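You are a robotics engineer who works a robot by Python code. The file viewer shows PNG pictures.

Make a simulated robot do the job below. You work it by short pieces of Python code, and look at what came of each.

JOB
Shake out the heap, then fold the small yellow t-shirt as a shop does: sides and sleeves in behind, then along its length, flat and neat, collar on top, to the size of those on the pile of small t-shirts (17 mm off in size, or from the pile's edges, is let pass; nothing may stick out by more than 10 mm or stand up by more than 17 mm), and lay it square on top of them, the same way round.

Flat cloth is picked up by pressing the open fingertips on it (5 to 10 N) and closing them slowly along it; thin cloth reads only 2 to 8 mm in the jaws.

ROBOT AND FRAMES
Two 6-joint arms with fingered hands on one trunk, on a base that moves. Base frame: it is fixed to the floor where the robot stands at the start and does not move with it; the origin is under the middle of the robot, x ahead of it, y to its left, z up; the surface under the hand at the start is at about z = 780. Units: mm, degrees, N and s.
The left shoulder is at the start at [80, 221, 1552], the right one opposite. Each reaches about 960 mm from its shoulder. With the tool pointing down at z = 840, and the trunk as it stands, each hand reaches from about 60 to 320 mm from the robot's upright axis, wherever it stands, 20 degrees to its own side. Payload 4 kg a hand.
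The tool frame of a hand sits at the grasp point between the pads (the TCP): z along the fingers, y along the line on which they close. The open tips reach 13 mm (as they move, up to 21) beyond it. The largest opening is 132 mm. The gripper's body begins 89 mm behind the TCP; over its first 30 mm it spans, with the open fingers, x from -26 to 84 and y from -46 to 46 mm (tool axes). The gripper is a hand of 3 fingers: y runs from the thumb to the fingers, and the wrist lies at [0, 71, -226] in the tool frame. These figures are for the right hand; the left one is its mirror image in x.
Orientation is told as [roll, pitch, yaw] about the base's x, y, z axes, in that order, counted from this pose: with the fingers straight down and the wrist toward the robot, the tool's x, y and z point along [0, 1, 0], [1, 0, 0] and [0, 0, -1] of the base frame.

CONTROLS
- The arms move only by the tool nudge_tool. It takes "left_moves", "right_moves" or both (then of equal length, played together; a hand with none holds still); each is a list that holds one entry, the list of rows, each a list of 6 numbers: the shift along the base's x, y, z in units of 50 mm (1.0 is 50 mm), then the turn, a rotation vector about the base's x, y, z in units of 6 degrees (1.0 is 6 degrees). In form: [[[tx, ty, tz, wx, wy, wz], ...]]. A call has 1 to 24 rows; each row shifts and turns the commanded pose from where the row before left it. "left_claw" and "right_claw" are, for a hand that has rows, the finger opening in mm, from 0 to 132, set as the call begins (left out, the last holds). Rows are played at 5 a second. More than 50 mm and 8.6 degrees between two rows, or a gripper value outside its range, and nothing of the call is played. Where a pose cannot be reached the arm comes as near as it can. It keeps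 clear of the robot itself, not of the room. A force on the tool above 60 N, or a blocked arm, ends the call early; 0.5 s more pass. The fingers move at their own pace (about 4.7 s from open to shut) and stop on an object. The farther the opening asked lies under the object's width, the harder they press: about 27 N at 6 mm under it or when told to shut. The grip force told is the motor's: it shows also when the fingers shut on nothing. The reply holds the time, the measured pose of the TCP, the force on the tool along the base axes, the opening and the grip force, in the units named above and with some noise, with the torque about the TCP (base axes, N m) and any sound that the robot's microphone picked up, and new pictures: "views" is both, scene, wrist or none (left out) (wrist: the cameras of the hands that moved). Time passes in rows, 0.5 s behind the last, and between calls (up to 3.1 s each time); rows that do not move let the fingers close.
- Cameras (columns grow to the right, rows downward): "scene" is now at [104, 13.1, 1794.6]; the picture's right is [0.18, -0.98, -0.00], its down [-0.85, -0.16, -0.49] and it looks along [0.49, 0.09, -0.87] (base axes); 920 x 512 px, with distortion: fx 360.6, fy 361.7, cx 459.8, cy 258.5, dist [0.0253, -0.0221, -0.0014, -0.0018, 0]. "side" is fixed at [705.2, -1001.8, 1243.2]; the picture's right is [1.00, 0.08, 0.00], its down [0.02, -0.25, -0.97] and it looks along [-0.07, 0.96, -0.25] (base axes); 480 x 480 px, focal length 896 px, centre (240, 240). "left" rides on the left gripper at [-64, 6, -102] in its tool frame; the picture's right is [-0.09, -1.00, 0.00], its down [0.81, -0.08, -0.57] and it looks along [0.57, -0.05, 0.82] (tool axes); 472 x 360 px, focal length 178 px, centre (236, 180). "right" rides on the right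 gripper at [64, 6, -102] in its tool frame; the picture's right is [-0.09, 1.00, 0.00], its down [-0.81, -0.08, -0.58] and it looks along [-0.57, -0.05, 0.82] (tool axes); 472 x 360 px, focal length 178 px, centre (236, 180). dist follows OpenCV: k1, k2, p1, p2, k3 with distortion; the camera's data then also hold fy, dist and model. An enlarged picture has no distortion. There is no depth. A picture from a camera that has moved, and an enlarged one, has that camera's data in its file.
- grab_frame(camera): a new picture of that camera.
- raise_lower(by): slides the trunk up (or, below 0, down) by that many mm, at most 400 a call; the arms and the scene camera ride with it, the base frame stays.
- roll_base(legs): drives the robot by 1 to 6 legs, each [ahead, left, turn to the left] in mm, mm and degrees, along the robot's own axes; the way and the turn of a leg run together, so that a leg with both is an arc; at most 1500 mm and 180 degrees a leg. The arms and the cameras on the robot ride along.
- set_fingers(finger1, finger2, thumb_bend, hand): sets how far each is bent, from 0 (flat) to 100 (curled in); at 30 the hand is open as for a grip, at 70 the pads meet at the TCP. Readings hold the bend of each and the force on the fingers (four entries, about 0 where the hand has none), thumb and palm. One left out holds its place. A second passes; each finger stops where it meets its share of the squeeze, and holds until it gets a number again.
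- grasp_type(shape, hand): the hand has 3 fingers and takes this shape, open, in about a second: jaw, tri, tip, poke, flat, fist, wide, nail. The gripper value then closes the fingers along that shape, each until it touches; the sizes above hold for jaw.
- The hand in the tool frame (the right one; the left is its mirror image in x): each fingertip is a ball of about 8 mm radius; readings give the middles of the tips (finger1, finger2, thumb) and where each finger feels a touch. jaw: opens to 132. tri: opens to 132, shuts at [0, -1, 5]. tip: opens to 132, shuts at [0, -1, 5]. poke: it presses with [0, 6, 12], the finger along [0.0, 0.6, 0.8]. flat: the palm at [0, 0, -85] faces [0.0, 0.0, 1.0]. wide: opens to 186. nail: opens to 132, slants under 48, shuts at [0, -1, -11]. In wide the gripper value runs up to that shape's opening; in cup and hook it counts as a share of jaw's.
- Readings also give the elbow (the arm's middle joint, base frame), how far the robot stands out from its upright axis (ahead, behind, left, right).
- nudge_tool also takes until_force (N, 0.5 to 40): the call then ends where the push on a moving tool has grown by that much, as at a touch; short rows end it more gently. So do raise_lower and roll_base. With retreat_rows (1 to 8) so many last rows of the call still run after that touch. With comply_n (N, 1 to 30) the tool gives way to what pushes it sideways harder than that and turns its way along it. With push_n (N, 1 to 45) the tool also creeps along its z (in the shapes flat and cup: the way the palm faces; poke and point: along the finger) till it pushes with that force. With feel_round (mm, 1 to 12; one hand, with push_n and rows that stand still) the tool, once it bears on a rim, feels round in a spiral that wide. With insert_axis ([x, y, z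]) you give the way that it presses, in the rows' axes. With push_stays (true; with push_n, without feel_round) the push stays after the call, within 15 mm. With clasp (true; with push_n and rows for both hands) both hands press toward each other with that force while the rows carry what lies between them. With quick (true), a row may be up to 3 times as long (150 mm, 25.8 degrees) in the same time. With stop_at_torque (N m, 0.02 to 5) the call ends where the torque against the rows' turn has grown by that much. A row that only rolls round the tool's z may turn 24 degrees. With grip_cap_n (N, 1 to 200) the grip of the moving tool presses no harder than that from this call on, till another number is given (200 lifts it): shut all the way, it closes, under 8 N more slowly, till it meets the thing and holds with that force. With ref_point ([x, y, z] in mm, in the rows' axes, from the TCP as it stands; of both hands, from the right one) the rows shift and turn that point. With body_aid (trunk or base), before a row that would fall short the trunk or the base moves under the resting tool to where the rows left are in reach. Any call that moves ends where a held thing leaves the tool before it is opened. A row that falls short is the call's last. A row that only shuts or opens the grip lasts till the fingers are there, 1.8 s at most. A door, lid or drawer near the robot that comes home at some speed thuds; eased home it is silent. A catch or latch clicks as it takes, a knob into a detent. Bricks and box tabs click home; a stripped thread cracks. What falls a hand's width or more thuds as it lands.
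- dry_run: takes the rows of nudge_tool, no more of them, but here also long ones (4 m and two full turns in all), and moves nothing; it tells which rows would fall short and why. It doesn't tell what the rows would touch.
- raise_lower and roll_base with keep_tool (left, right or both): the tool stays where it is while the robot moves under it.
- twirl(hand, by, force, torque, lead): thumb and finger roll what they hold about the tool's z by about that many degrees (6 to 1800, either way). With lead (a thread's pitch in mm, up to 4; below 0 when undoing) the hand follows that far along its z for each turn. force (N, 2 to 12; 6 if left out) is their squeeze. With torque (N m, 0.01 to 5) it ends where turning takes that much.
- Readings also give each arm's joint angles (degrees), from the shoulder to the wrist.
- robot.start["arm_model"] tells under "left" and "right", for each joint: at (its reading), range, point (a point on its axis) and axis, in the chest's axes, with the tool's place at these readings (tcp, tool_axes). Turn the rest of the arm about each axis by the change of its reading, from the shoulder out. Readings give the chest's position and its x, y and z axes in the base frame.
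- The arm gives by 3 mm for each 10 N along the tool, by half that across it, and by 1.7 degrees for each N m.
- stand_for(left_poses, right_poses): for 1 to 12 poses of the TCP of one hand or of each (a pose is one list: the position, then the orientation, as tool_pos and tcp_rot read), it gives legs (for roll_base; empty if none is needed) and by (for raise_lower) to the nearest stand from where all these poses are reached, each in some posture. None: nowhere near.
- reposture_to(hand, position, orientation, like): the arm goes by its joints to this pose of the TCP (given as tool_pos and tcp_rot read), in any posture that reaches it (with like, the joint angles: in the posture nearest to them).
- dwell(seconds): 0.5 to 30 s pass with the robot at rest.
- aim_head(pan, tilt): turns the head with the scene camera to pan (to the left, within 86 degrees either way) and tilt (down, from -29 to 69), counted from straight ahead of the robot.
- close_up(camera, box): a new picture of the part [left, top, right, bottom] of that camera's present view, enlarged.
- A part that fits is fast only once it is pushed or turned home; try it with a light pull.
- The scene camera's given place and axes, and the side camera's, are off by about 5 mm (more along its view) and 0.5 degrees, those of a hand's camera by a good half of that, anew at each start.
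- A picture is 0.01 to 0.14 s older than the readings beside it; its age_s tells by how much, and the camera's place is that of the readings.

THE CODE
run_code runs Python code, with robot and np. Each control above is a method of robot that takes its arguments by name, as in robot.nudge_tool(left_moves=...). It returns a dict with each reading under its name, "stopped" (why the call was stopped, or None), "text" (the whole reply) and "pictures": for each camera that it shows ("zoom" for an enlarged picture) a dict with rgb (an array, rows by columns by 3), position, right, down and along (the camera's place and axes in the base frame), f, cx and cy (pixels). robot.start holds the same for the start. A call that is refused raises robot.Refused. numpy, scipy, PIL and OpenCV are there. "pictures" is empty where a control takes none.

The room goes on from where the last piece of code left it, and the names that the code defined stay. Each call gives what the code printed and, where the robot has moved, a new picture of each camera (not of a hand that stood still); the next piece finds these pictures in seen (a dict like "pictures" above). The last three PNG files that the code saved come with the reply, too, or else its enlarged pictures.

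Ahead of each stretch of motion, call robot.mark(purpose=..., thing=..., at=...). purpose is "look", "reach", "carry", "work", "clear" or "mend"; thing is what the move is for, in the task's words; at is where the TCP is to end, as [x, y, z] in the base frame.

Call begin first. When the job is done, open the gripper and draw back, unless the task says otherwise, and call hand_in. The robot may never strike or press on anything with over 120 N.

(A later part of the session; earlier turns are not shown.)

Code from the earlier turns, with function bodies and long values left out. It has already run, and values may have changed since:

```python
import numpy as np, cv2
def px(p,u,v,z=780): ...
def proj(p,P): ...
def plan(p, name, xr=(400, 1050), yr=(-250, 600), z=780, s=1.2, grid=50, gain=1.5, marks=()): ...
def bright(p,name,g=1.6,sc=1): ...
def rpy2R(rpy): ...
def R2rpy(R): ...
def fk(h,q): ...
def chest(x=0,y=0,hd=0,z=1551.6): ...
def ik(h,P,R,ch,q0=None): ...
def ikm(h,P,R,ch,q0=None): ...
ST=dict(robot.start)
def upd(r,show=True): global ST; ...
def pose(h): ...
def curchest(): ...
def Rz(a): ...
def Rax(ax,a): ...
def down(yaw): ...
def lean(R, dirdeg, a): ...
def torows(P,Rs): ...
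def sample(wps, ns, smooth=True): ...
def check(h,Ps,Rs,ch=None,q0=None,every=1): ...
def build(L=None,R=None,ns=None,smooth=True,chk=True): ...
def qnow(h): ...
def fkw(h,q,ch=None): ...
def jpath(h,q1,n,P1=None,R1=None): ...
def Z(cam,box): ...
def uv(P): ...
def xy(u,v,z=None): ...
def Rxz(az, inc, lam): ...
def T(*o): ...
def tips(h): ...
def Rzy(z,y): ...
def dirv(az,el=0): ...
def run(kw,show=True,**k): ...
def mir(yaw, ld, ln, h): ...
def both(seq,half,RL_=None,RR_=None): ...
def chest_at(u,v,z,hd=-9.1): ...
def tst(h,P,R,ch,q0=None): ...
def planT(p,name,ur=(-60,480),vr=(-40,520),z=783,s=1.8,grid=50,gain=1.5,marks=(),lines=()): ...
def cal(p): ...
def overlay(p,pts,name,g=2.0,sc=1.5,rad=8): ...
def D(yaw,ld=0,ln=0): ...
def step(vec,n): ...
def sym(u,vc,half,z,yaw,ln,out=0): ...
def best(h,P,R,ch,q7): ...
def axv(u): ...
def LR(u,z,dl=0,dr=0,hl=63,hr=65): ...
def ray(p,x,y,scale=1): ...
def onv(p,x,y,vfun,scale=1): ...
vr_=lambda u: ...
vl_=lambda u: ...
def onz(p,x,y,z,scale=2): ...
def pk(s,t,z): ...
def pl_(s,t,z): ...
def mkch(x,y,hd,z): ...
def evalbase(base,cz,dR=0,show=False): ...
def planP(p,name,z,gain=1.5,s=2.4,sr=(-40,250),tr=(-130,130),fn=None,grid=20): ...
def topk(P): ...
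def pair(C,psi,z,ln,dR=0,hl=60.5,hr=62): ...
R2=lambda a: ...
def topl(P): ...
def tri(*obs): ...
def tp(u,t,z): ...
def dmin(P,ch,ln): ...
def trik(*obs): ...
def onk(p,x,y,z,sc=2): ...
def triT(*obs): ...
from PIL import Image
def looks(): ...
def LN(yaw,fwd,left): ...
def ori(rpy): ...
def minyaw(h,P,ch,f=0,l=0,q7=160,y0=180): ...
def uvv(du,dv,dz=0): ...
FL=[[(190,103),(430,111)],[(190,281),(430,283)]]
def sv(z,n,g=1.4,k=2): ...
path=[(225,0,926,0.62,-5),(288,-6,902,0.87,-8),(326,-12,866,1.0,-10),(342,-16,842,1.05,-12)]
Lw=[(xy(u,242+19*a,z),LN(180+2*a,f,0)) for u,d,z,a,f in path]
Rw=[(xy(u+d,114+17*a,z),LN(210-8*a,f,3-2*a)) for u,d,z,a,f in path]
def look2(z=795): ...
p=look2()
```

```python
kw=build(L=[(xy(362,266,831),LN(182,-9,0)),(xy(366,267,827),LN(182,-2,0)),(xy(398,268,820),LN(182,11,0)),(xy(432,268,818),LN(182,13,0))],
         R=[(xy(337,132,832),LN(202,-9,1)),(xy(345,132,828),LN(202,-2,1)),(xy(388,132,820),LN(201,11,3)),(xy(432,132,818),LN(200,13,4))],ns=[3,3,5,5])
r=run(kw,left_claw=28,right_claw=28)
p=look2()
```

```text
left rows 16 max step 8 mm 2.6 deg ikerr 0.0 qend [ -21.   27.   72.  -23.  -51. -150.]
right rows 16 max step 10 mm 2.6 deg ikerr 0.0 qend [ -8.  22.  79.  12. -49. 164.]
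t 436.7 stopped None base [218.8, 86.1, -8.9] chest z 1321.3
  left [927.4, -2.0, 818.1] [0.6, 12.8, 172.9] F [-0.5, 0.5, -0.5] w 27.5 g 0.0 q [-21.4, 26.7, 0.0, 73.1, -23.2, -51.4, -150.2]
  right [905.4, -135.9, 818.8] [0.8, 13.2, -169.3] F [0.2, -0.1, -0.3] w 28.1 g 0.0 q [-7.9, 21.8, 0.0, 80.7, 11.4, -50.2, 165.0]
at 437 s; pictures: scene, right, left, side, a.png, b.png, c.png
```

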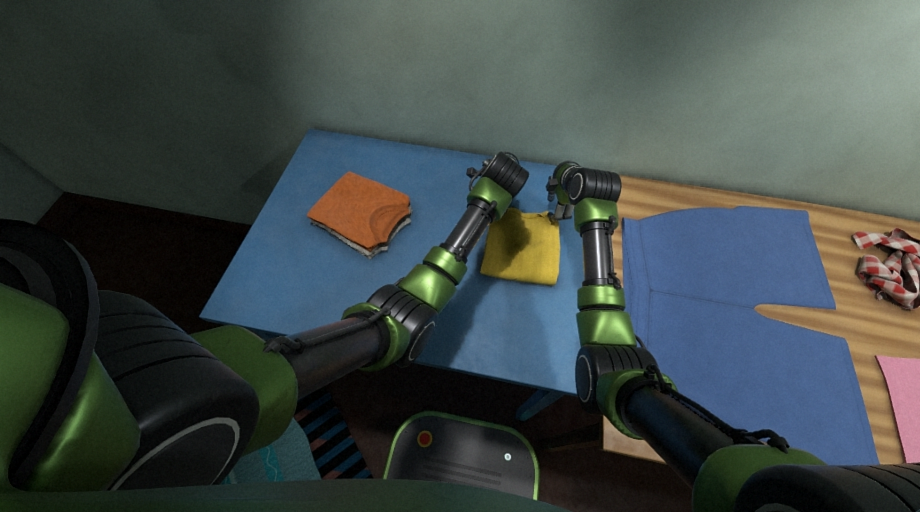

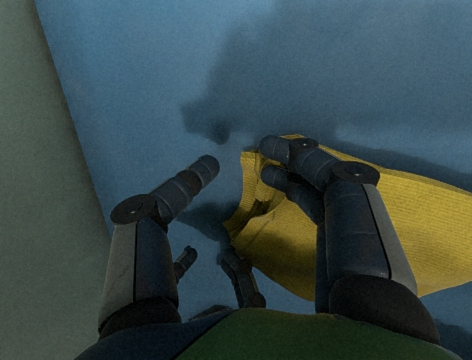

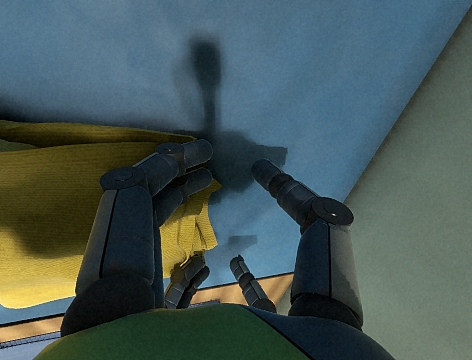

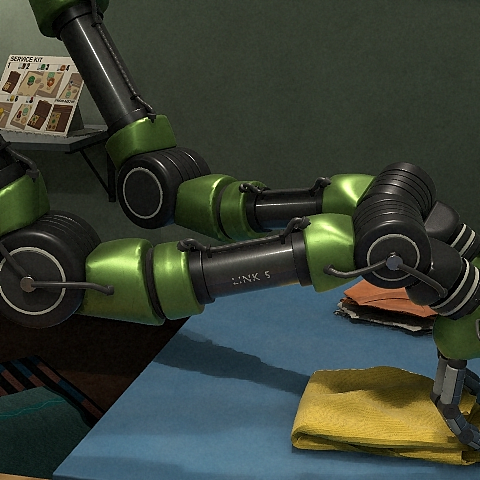

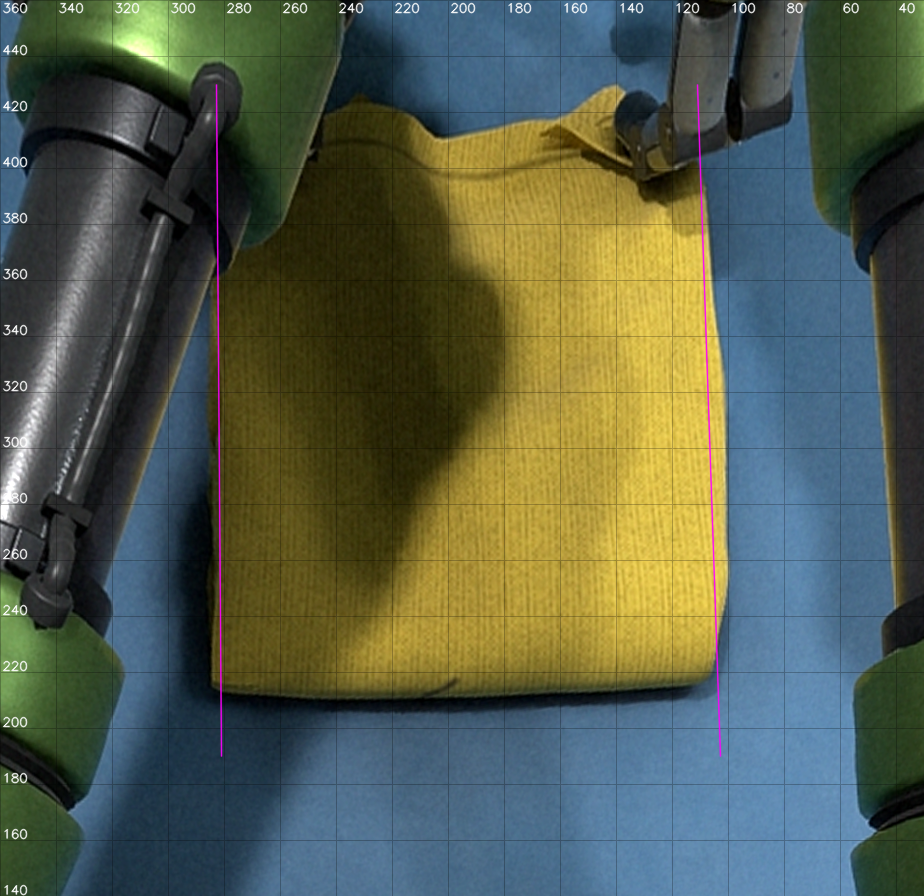

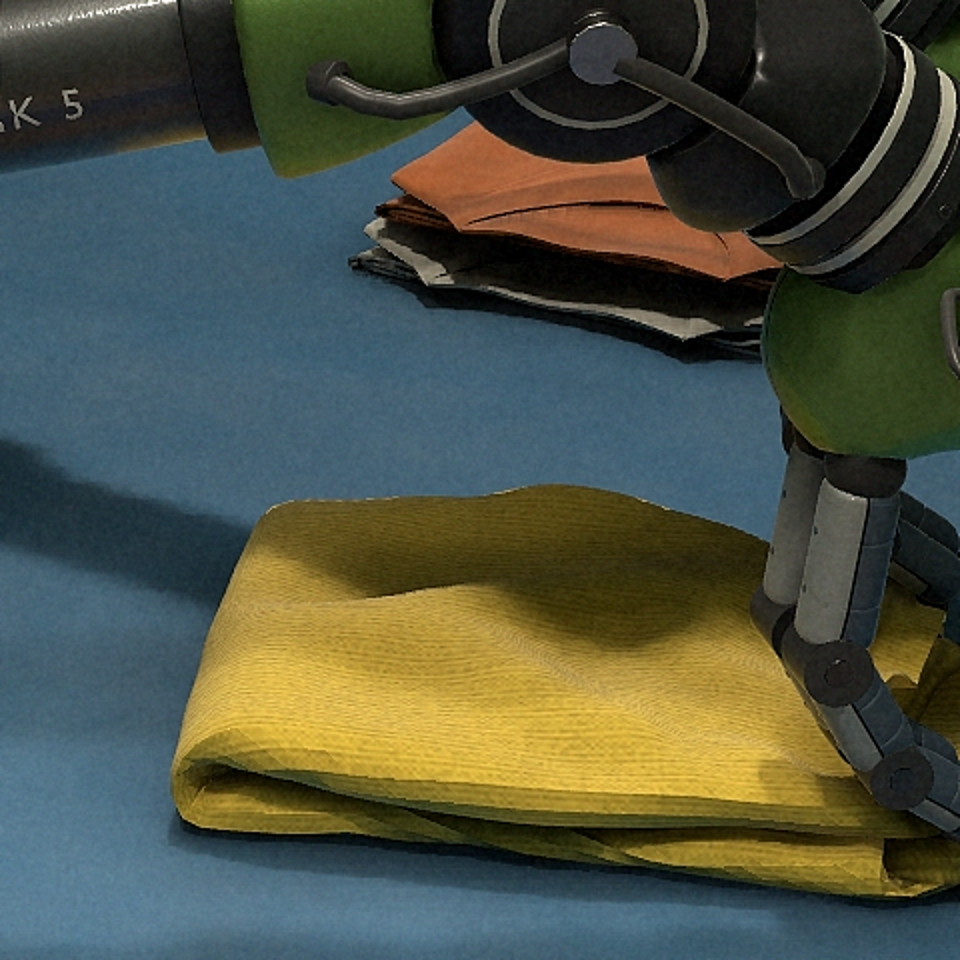

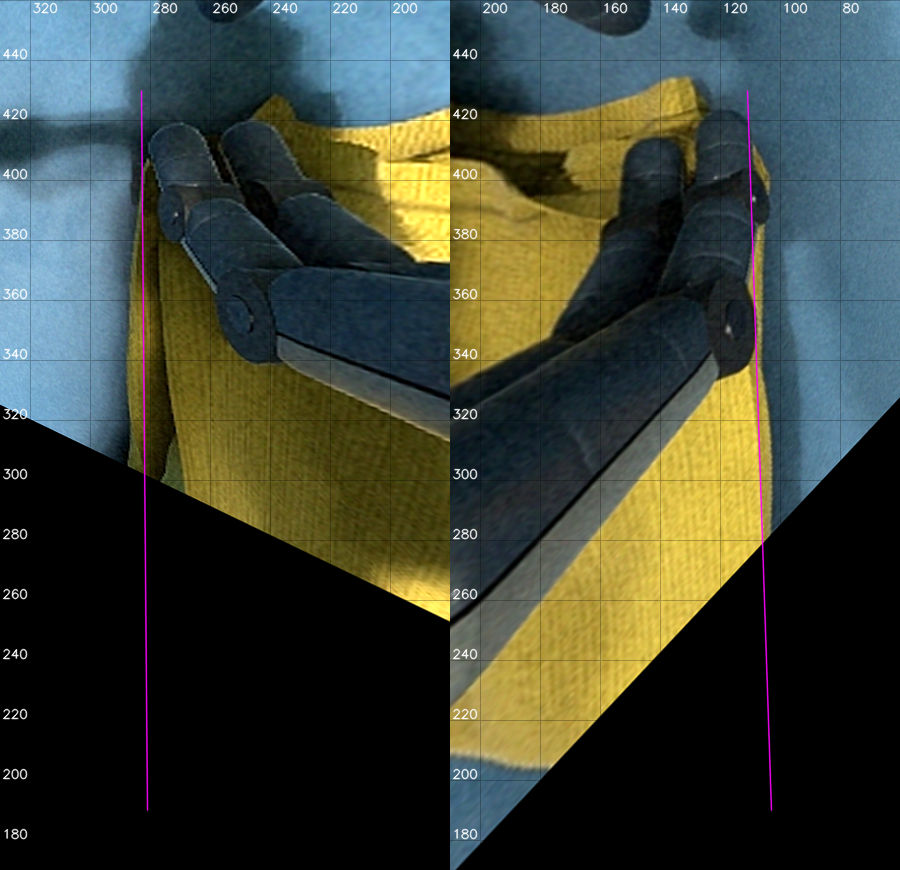

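```python
robot.mark(purpose='reach',thing='open end of the folded yellow t-shirt',at=[float(x) for x in xy(395,262,800)])
kw=build(L=[(xy(434,268,842),LN(182,9,0)),(xy(395,266,862),LN(181,2,0))],
         R=[(xy(434,130,842),LN(200,9,3)),(xy(395,128,862),LN(199,2,2))],ns=[3,5])
r=run(kw,left_claw=60,right_claw=60)
p=look2(800)
zl=Z('left',[110,90,370,300]); zr=Z('right',[110,90,370,300])
Image.fromarray(np.hstack([sv(zl,None,1.8,1.5),sv(zr,None,1.8,1.5)])).save('c.png')
```

```text
left rows 8 max step 13 mm 1.4 deg ikerr 0.0 qend [ -21.   29.   79.  -15.  -69. -158.]
right rows 8 max step 13 mm 1.4 deg ikerr 0.0 qend [ -8.  25.  86.   9. -69. 170.]
t 438.8 stopped None base [218.8, 86.1, -8.9] chest z 1321.3
  left [889.2, 1.8, 861.9] [-0.2, 2.2, 171.6] F [-0.4, -0.2, -0.7] w 59.0 g 0.2 q [-21.5, 28.6, 0.0, 80.5, -15.8, -69.7, -157.8]
  right [866.9, -134.1, 861.9] [-1.0, 3.0, -170.6] F [0.2, -0.4, -0.5] w 59.2 g 0.1 q [-8.3, 23.7, 0.0, 88.2, 8.1, -69.4, 170.4]
at 439 s; pictures: scene, right, left, side, a.png, b.png, c.png
```

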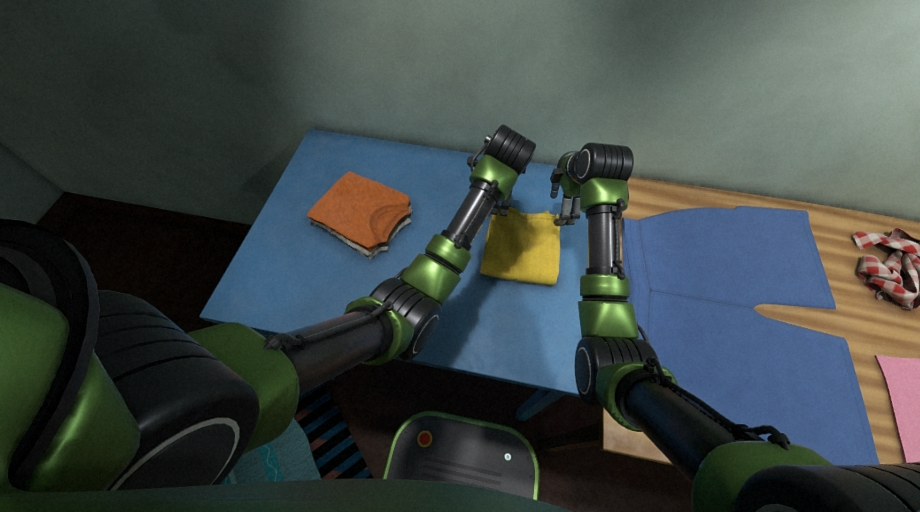

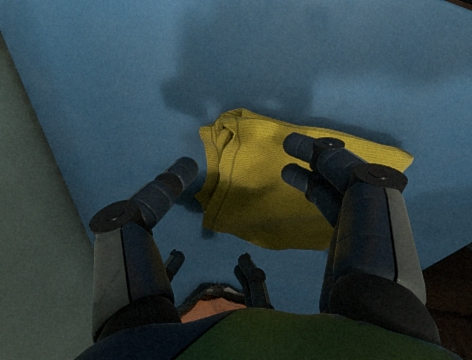

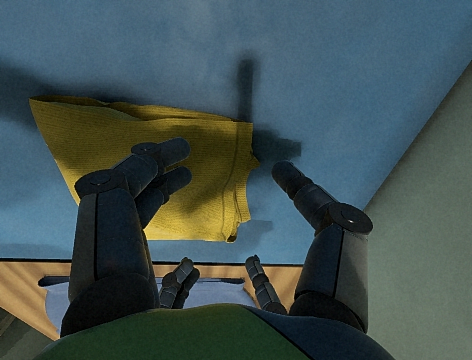

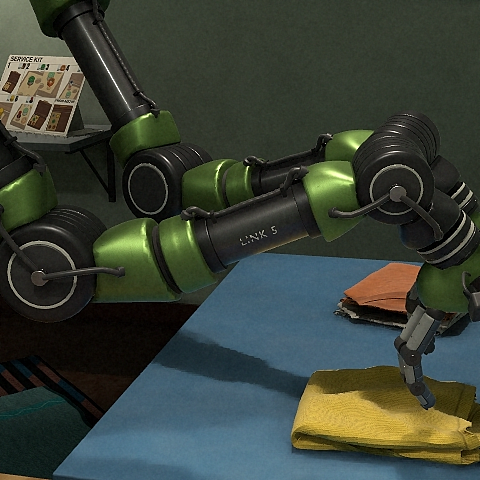

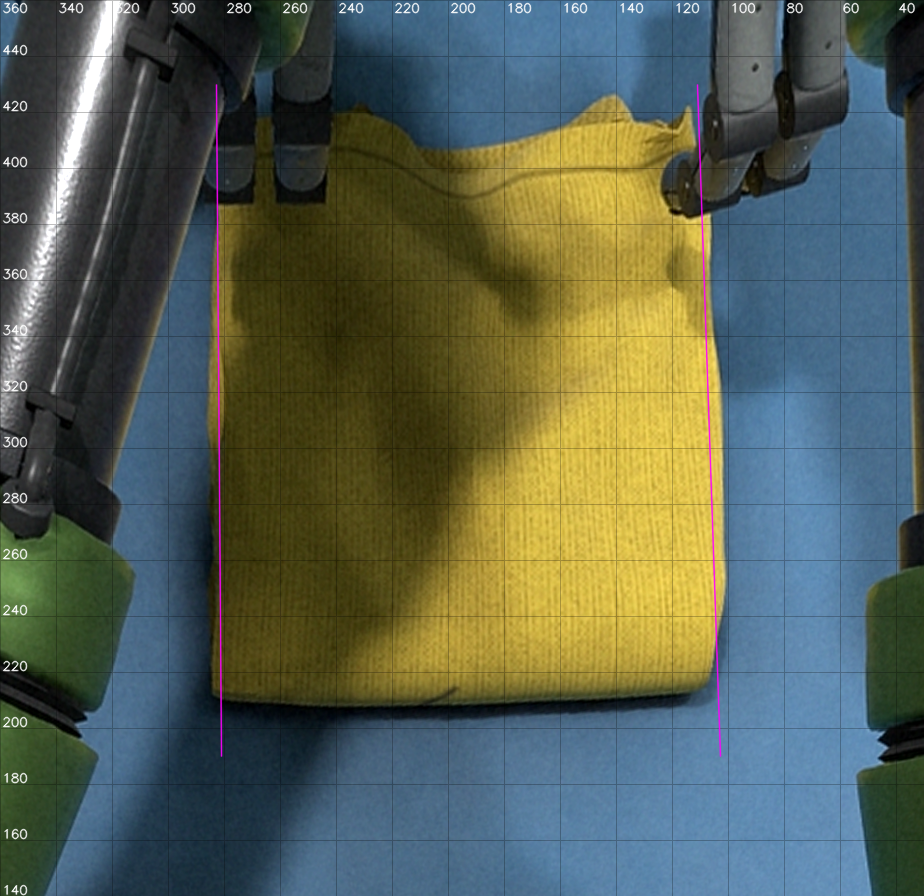

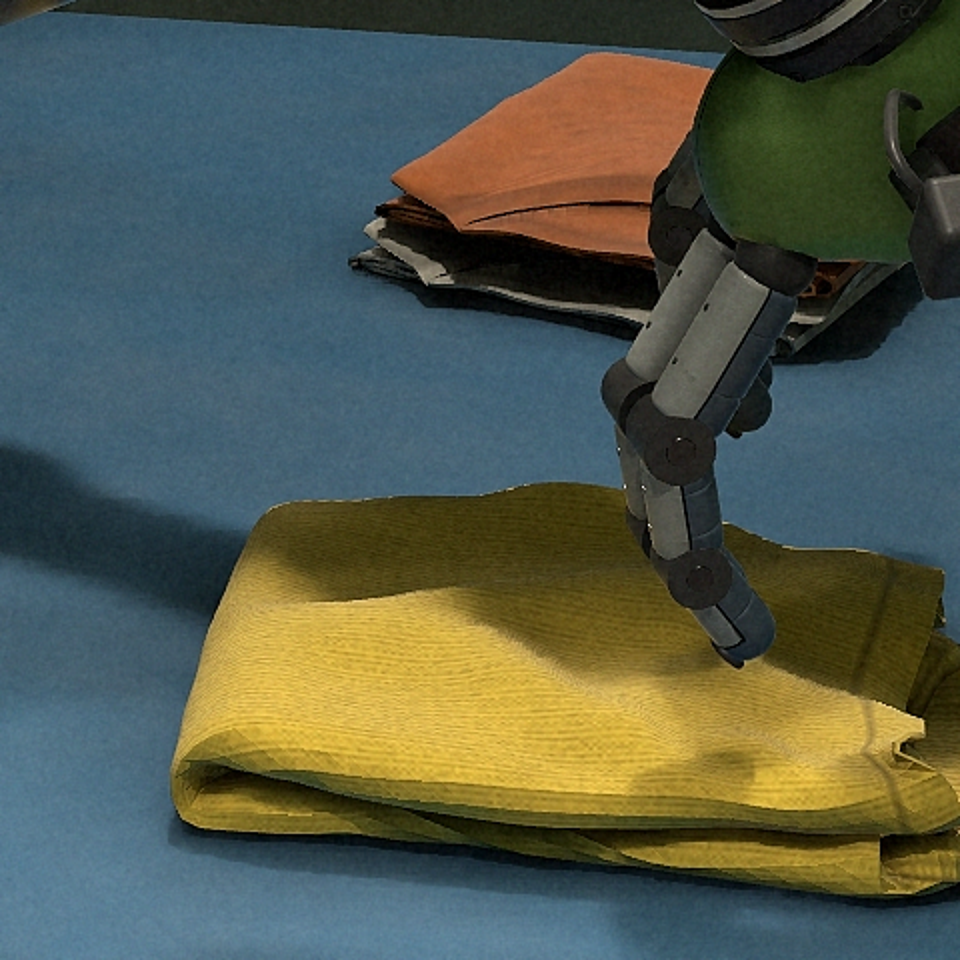

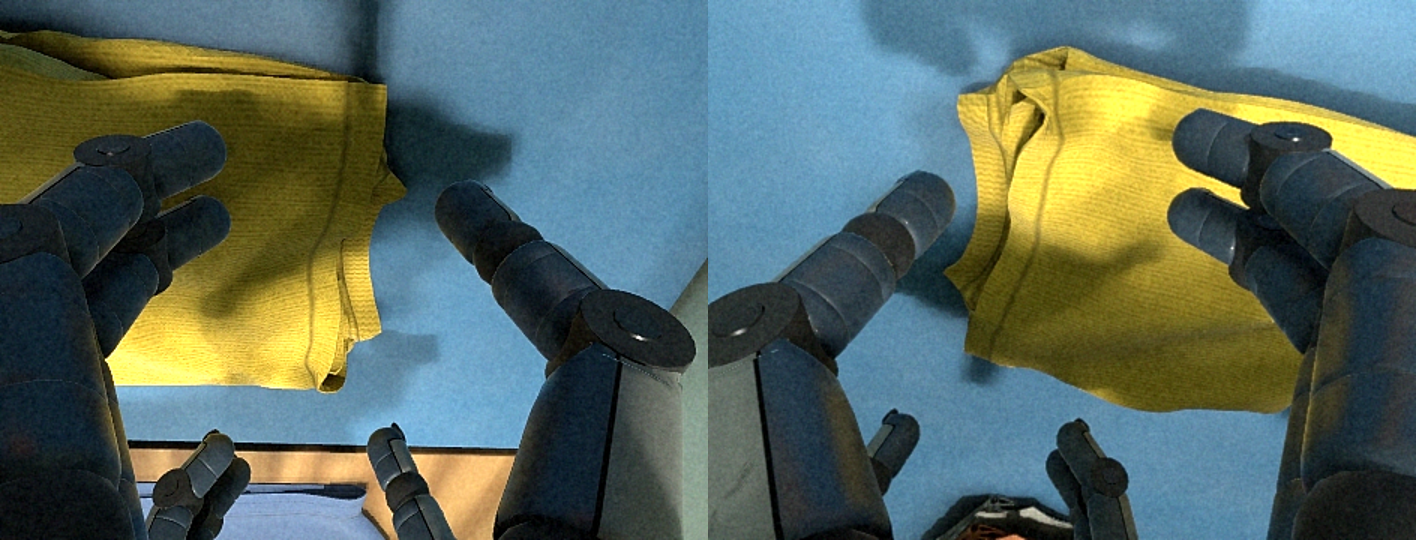

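```python
zl=Z('left',[190,100,310,260]); zr=Z('right',[160,95,290,255])
a=planT(zl,None,ur=(350,450),vr=(170,310),z=795,s=5,gain=1.9,grid=10); b=planT(zr,None,ur=(350,450),vr=(80,220),z=795,s=5,gain=1.8,grid=10)
Image.fromarray(np.hstack([a,b])).save('a.png')
sv(zl,'b.png',1.9); sv(zr,'c.png',1.9);
```

```text
at 439 s; pictures: a.png, b.png, c.png
```

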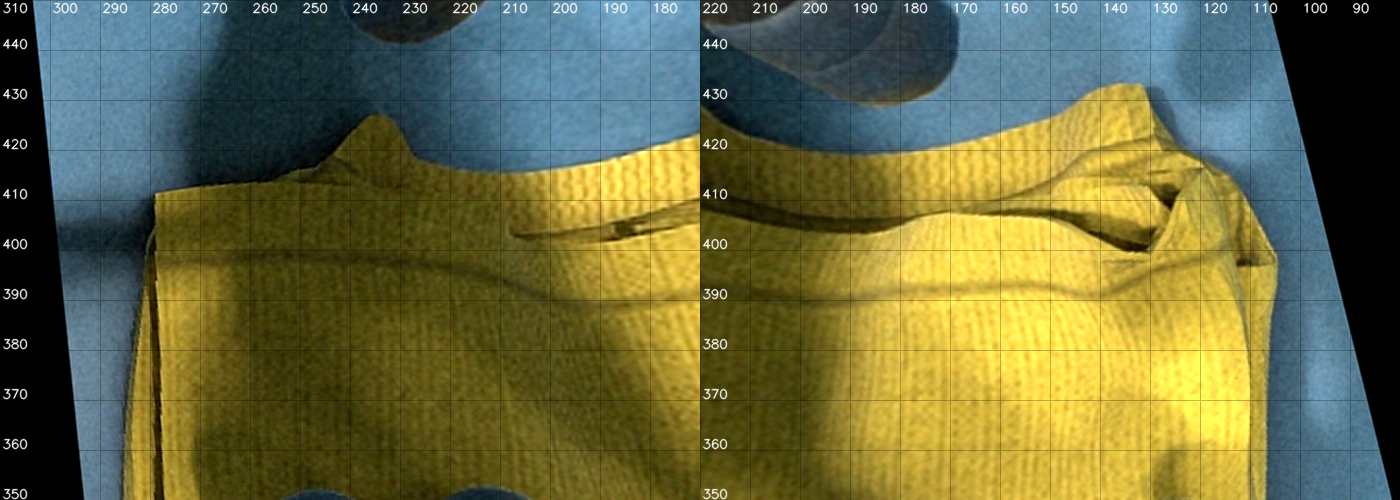

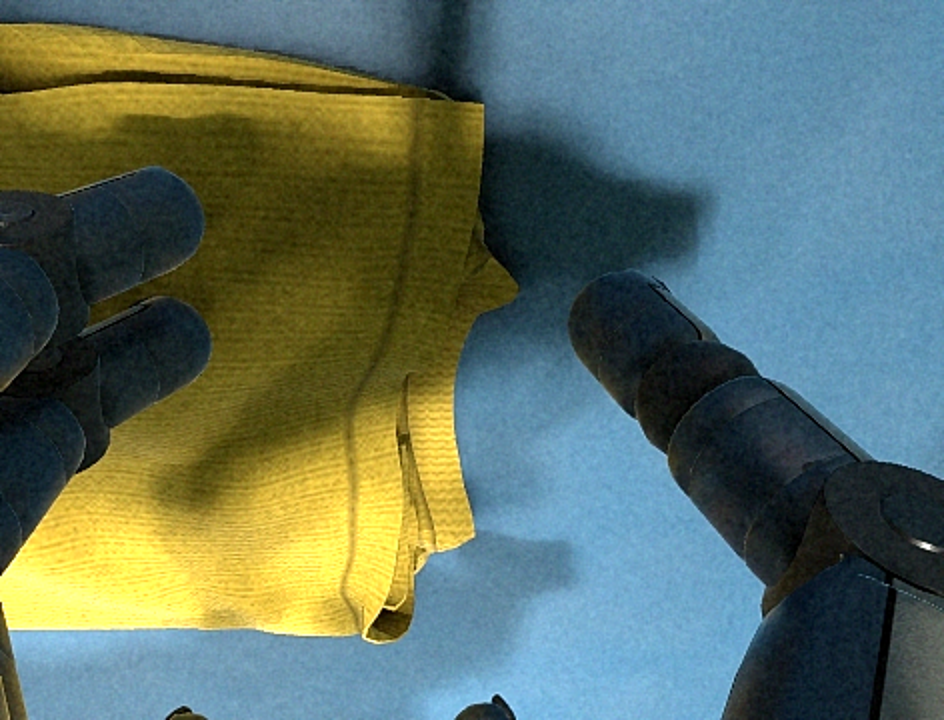

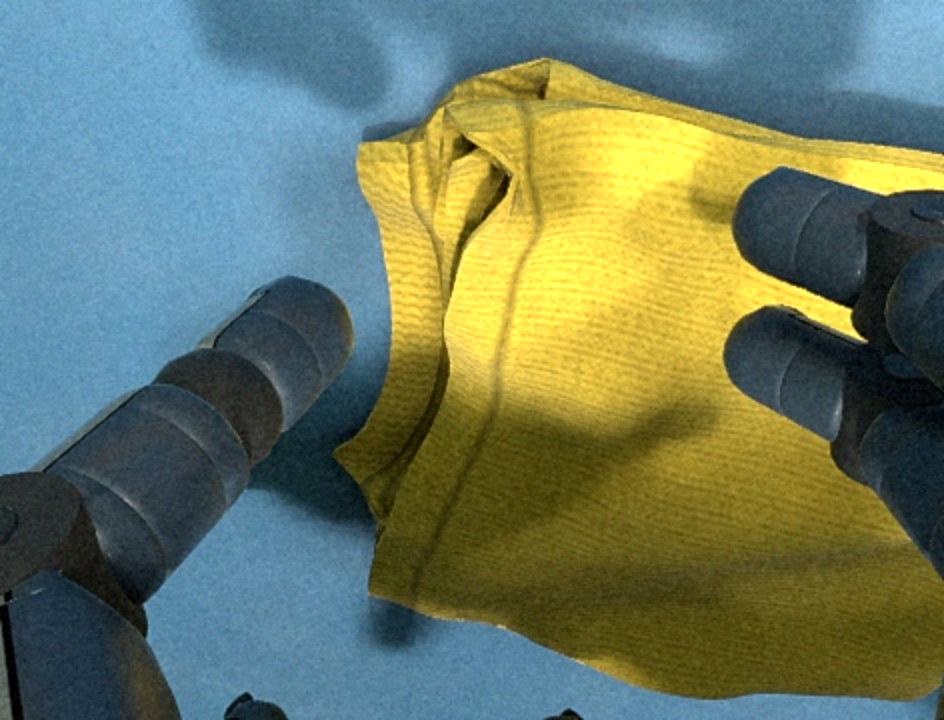

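```python
def tcp_for(Fu,Fv,Fz,yaw,back,w):
    R=D(yaw,yaw,back); return xy(Fu,Fv,Fz)-R@np.array([0,w/2+8,5.3]),R
for h,a in(('left',(360,260,796,181)),('right',(360,126,796,200))):
    for back,w in((7.5,52 if h=='left' else 66),(20,6)):
        P,R=tcp_for(*a,back,w); th=P+R@np.array([0,-(w/2+8),3.8])
        print(h,back,uv(P),round(P[2],1),'thumb',uv(th),round(th[2],1),tst(h,P,R,curchest()))
ch2=mkch(288,108,29,1321)
for s,z,ln in[(240,1020,8),(240,972,8),(190,962,12),(142,944,16),(98,908,20),(70,866,24),(63,842,25),(55,850,5),(0,856,-10),(-25,856,-12)]:
    L,Rr=pair(pl_(s,-1,z),63.2,z,ln,0,65.5,65.5)
    print(s,z,uv(L[0]),uv(Rr[0]),best('left',*L,ch2,-140),best('right',*Rr,ch2,160))
```

```text
left 7.5 [394.6 260.7] 796.8 thumb [427.8 261.3] 788.6 ([-20, 35, 60, -12, -65, -157], 0.0)
left 20 [372.3 260.3] 797.2 thumb [381.3 260.5] 789.9 ([-19, 41, 50, -7, -72, -159], 0.0)
right 7.5 [399.  140.2] 795.9 thumb [436.7 154. ] 786.8 ([-10, 31, 67, 5, -66, 170], 0.0)
right 20 [371.6 130.2] 797.2 thumb [380.1 133.3] 789.9 ([-11, 35, 61, 3, -76, 171], 0.0)
240 1020 [305.2 753.9] [430.2 714.6] ([-22, 43, 80, -38, -92, -136], 0.0) ([-10, 50, 68, 18, -73, 158], 0.0)
240 972 [305.2 753.9] [430.2 714.6] ([-22, 40, 78, -38, -87, -133], 0.0) ([-10, 47, 65, 19, -68, 156], 0.0)
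190 962 [290.2 706.2] [415.2 666.9] ([-28, 34, 85, -44, -89, -130], 0.0) ([-8, 36, 81, 22, -70, 155], 0.0)
142 944 [275.8 660.4] [400.7 621.1] ([-33, 28, 90, -50, -90, -126], 0.0) ([-4, 27, 93, 26, -70, 153], 0.0)
98 908 [262.5 618.5] [387.5 579.1] ([-39, 23, 90, -56, -89, -119], 0.0) ([-1, 17, 100, 31, -65, 147], 0.0)
70 866 [254.1 591.7] [379.1 552.4] ([-44, 20, 87, -62, -87, -110], 0.0) ([2, 10, 101, 39, -58, 140], 0.0)
63 842 [252.  585.1] [377.  545.7] ([-45, 19, 83, -63, -86, -106], 0.0) ([3, 8, 99, 42, -55, 135], 0.0)
55 850 [249.6 577.4] [374.6 538.1] ([-38, 23, 87, -42, -92, -116], 0.0) ([-2, 17, 95, 23, -73, 149], 0.0)
0 856 [233.1 525. ] [358.1 485.6] ([-38, 24, 89, -29, -101, -116], 0.0) ([-2, 19, 96, 15, -89, 151], 0.0)
-25 856 [225.6 501.1] [350.6 461.8] ([-40, 23, 90, -27, -103, -115], 0.0) ([-1, 17, 100, 15, -92, 150], 0.0)
at 439 s; pictures: none, as the robot has not moved
```

```python
PL,RL=tcp_for(360,260,796,181,7.8,52); PR,RR=tcp_for(360,126,796,200,6.5,66)
up=lambda P,d: P+np.array([0,0,d])
r=run(build(L=[(up(PL,32),RL),(up(PL,6),RL)],R=[(up(PR,32),RR),(up(PR,6),RR)],ns=[4,5]),left_claw=52,right_claw=66,show=False)
r=upd(robot.nudge_tool(left_moves=[step([0,0,-1],3)],right_moves=[step([0,0,-1],3)],push_n=6))
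def hands(n='a.png',box=[110,80,360,270],g=1.8):
    global zl,zr
    zl=Z('left',box); zr=Z('right',box); Image.fromarray(np.hstack([sv(zl,None,g,1.5),sv(zr,None,g,1.5)])).save(n)
def ptips():
    for h in('left','right'): print(h,[ (uv(t).tolist(),round(float(t[2]),1)) for t in tips(h)],ST[h+'_finger forces'])
ptips(); hands()
```

```text
left rows 9 max step 10 mm 2.5 deg ikerr 0.0 qend [ -20.   35.   61.  -12.  -66. -157.]
right rows 9 max step 11 mm 2.4 deg ikerr 0.0 qend [-10.  30.  69.   6. -66. 170.]
t 442.2 stopped None base [218.8, 86.1, -8.9] chest z 1321.4
  left [889.0, -3.3, 798.3] [0.3, -7.3, 171.6] F [-0.5, 0.6, 7.6] w 52.2 g 0.1 q [-20.4, 34.2, 0.0, 62.2, -12.0, -65.7, -157.0]
  right [873.5, -122.7, 799.6] [-0.2, -6.7, -169.5] F [-0.2, 0.2, 2.7] w 66.0 g 0.0 q [-10.3, 29.6, 0.0, 69.9, 5.6, -66.5, 170.2]
left [([360.21647610695345, 271.0881176936829], 797.4), ([360.66530198906503, 247.78206891080723], 796.4), ([428.9633389283667, 261.1987179068141], 790.4)] [0.0, 0.0, 0.0, 0.0, 5.1, 0.0]
right [([364.60223917465635, 114.81025761247818], 799.3), ([356.15464305623556, 137.06966545824775], 799.3), ([438.12880629867897, 155.0222809084225], 790.9)] [0.1, 0.0, 0.0, 0.0, 0.6, 0.0]
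at 443 s; pictures: scene, right, left, side, a.png
```

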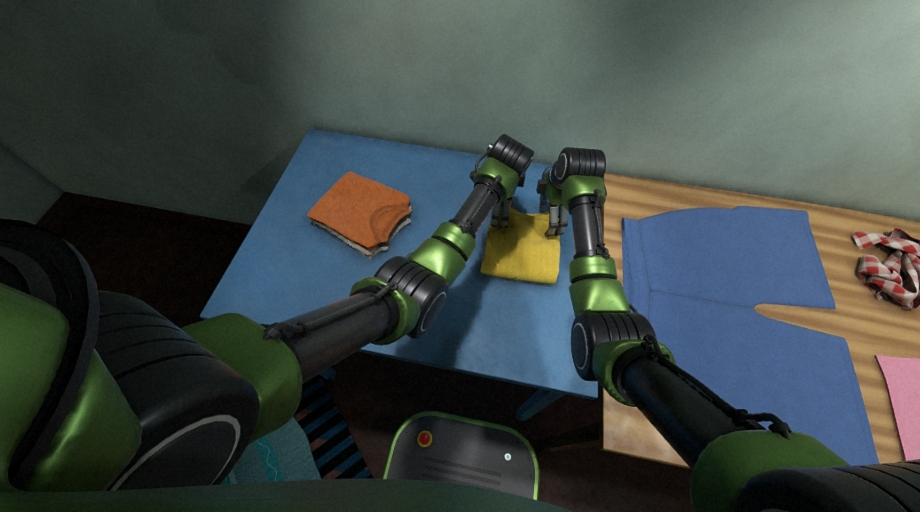

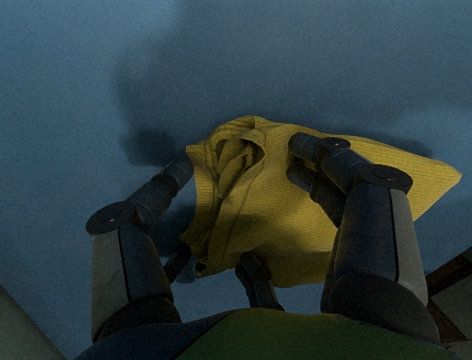

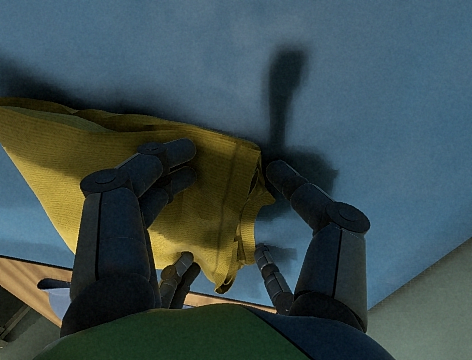

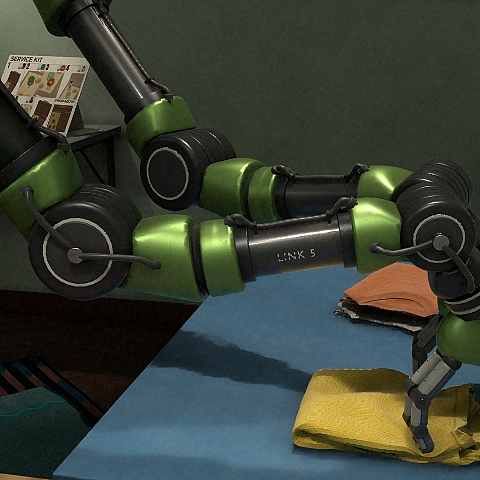

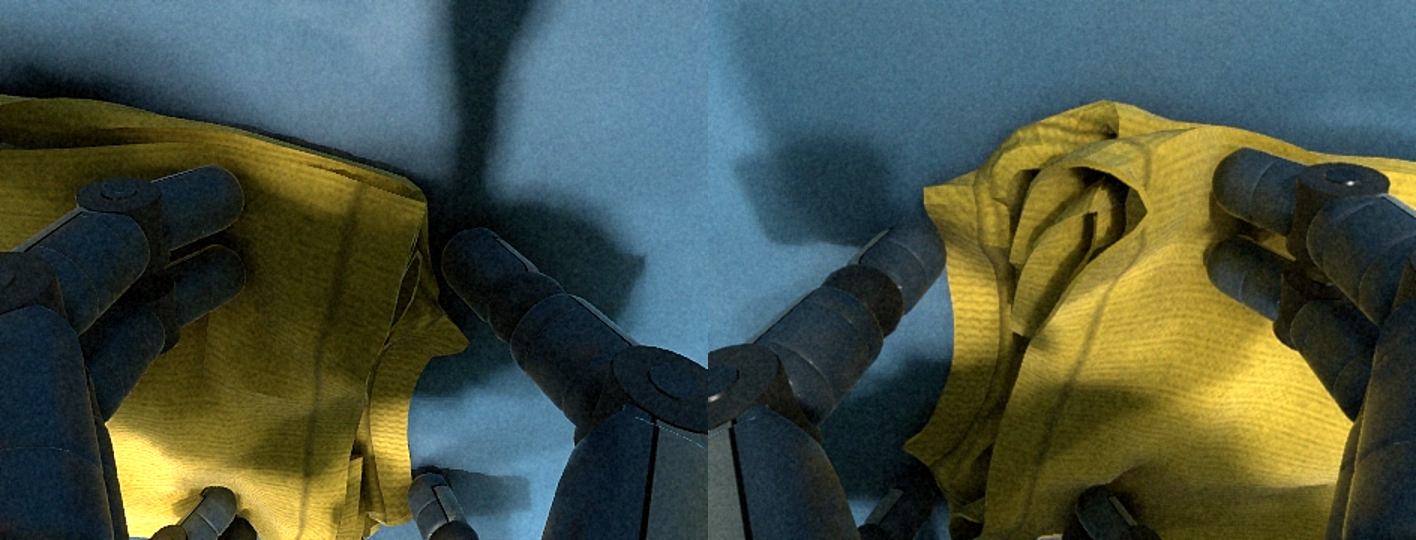

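```python
robot.mark(purpose='carry',thing='folded yellow t-shirt',at=[float(x) for x in pl_(63,64,842)])
def ramp(Fu,Fv,Fz,yaw,b0,w0,n,N):
    out=[]
    for i in range(1,N+1):
        a=min(1,i/n); w=w0+(8-w0)*a
        b=np.degrees(np.arcsin(min(0.33,(w0+16)*np.sin(np.radians(b0))/(w+16))))
        out.append(tcp_for(Fu,Fv,Fz,yaw,b,w))
    return out
Lw=ramp(360.4,259.5,796.9,181,7.3,52,7,13); Rw=ramp(360.4,126,799.3,200,6.7,66,8,13)
kw=build(L=Lw,R=Rw,ns=[1]*13,smooth=False)
r=run(kw,left_claw=0,right_claw=0,push_n=6)
ptips(); hands(); print(ST['left_fingertips'],ST['right_fingertips'])
sv(Z('side',[270,320,480,480]),'b.png',1.3);
```

```text
left rows 13 max step 3 mm 2.9 deg ikerr 0.0 qend [ -19.   41.   51.   -7.  -72. -159.]
right rows 13 max step 4 mm 3.4 deg ikerr 0.0 qend [-11.  35.  61.   3. -76. 171.]
t 445.8 stopped None base [218.7, 86.1, -8.9] chest z 1321.4
  left [866.8, -0.8, 799.2] [0.0, -19.9, 171.6] F [-2.1, -1.4, 6.9] w 7.1 g 27.0 q [-19.5, 40.3, 0.0, 52.2, -7.0, -73.5, -159.1]
  right [845.2, -128.3, 799.6] [-0.4, -19.2, -169.0] F [-1.1, -0.2, 6.3] w 8.8 g 26.6 q [-10.6, 34.0, 0.0, 63.3, 3.6, -76.7, 170.7]
left [([365.9050209359952, 272.1374088760886], 796.1), ([361.83215414399626, 247.26360357036475], 798.1), ([383.5138398505657, 260.0163415088432], 792.8)] [0.0, 0.0, 0.0, 0.0, 0.1, 0.0]
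right [([366.3794550915319, 114.6740363175951], 798.8), ([356.471322826957, 137.46447830193875], 798.2), ([381.4750954046661, 133.79932515914007], 793.1)] [0.1, 0.1, 0.1, 0.0, 0.1, 0.0]
[[-12.7, 5.2, 5.2], [12.1, 10.1, 4.8], [-0.3, -12.3, 2.4]] [[12.6, 9.9, 4.2], [-12.2, 11.0, 5.4], [-0.1, -11.6, 2.8]]
at 447 s; pictures: scene, right, left, side, a.png, b.png
```

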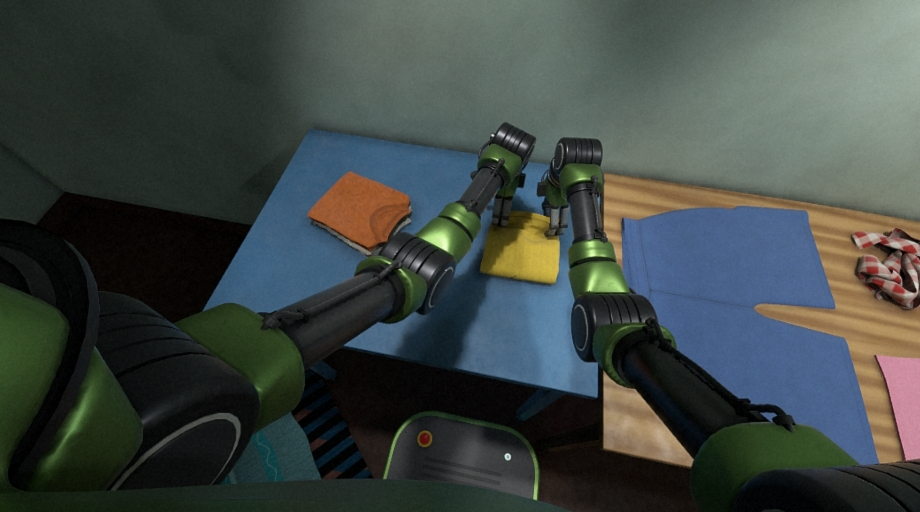

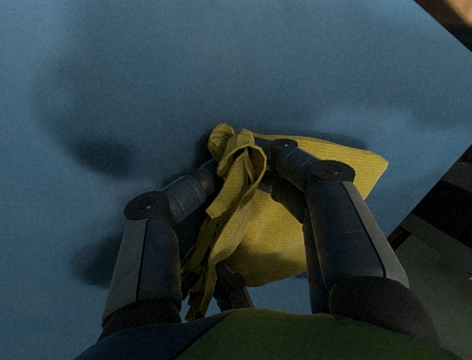

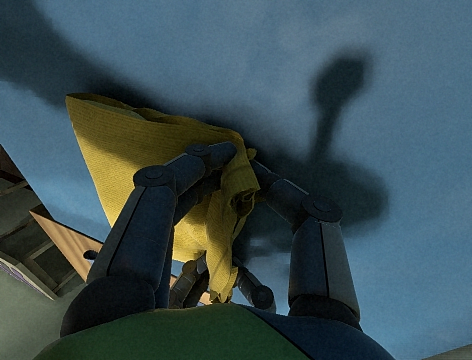

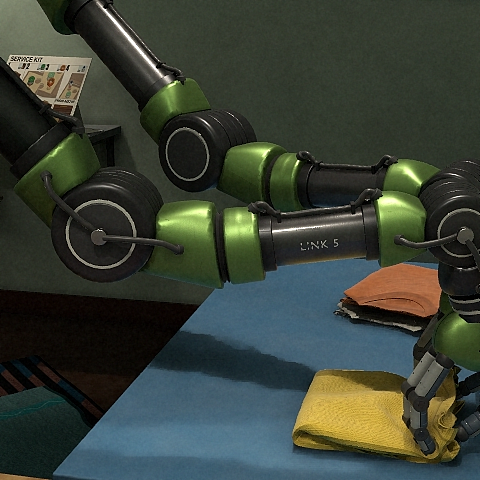

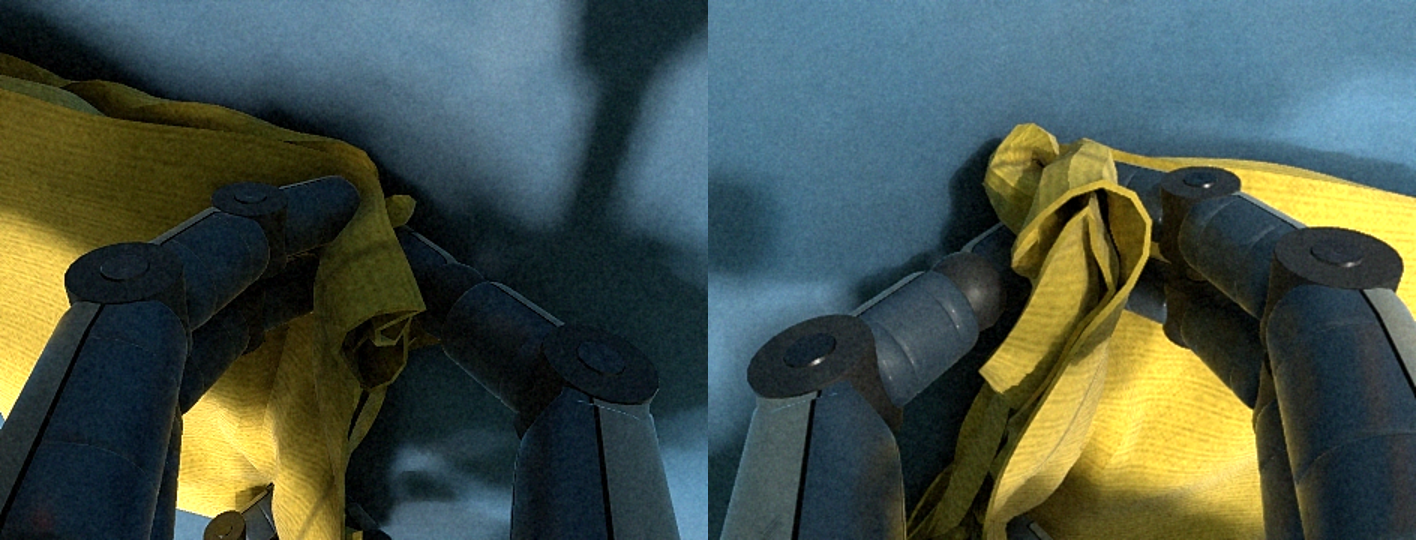

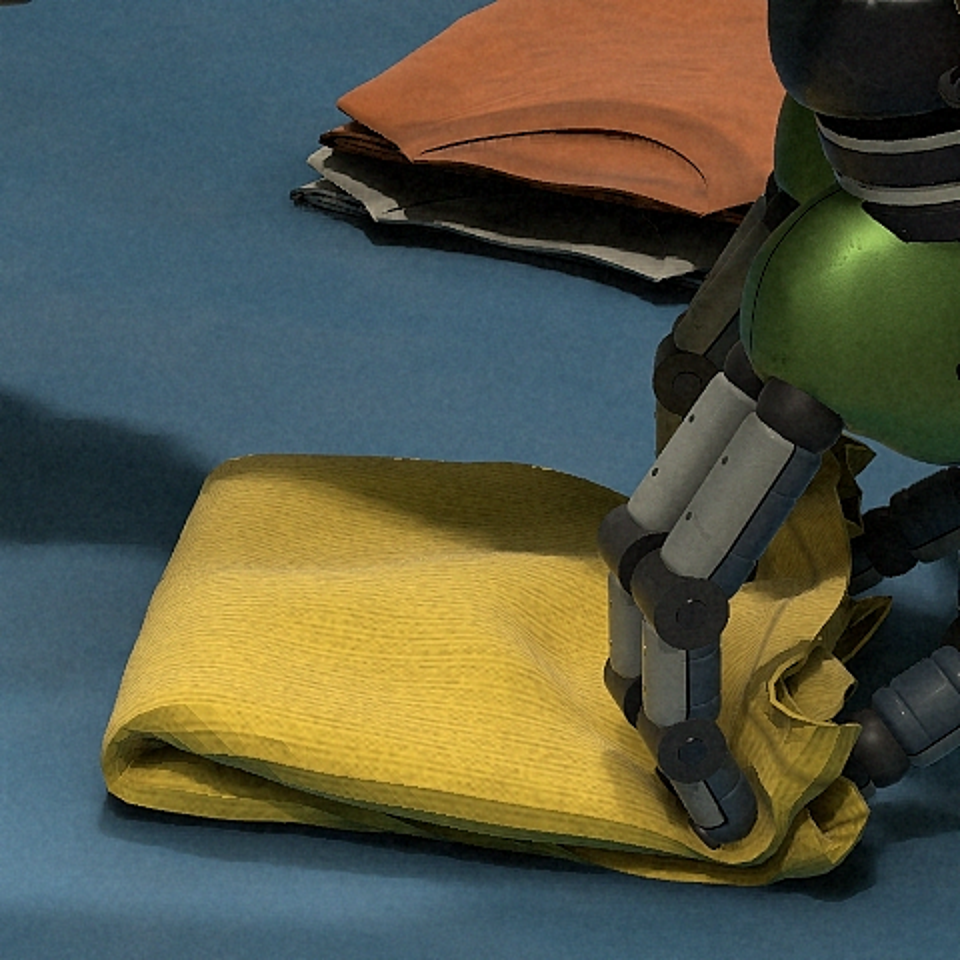

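```python
r=run(build(L=[(xy(371,260,820),D(181,181,18)),(xy(364,260,855),D(181,181,14))],R=[(xy(370,130,820),D(200,200,17)),(xy(363,130,855),D(200,195,13))],ns=[3,4]))
hands(box=[100,60,380,300],g=2.0)
sv(Z('side',[270,310,480,480]),'b.png',1.4); print(ST['left_fingertips'],ST['right_fingertips'])
```

```text
left rows 7 max step 10 mm 1.0 deg ikerr 0.0 qend [ -20.   35.   70.   -9.  -81. -159.]
right rows 7 max step 10 mm 1.1 deg ikerr 0.0 qend [-10.  30.  79.   5. -82. 171.]
t 450.7 stopped None base [218.8, 86.1, -8.9] chest z 1321.3
  left [858.0, 1.8, 851.6] [-0.3, -14.1, 171.6] F [-1.5, -1.9, -0.8] w 6.6 g 27.0 q [-20.7, 34.3, 0.0, 71.6, -9.5, -81.5, -159.5]
  right [836.5, -126.8, 852.5] [-1.0, -13.0, -169.1] F [0.2, 1.1, -0.7] w 8.8 g 27.4 q [-10.2, 29.0, 0.0, 80.6, 5.1, -82.9, 171.3]
[[-12.0, 3.3, 4.6], [11.6, 7.5, 5.2], [-0.3, -12.3, 2.4]] [[12.6, 9.9, 4.2], [-12.2, 10.0, 5.1], [0.2, -13.6, 2.7]]
at 451 s; pictures: scene, right, left, side, a.png, b.png
```

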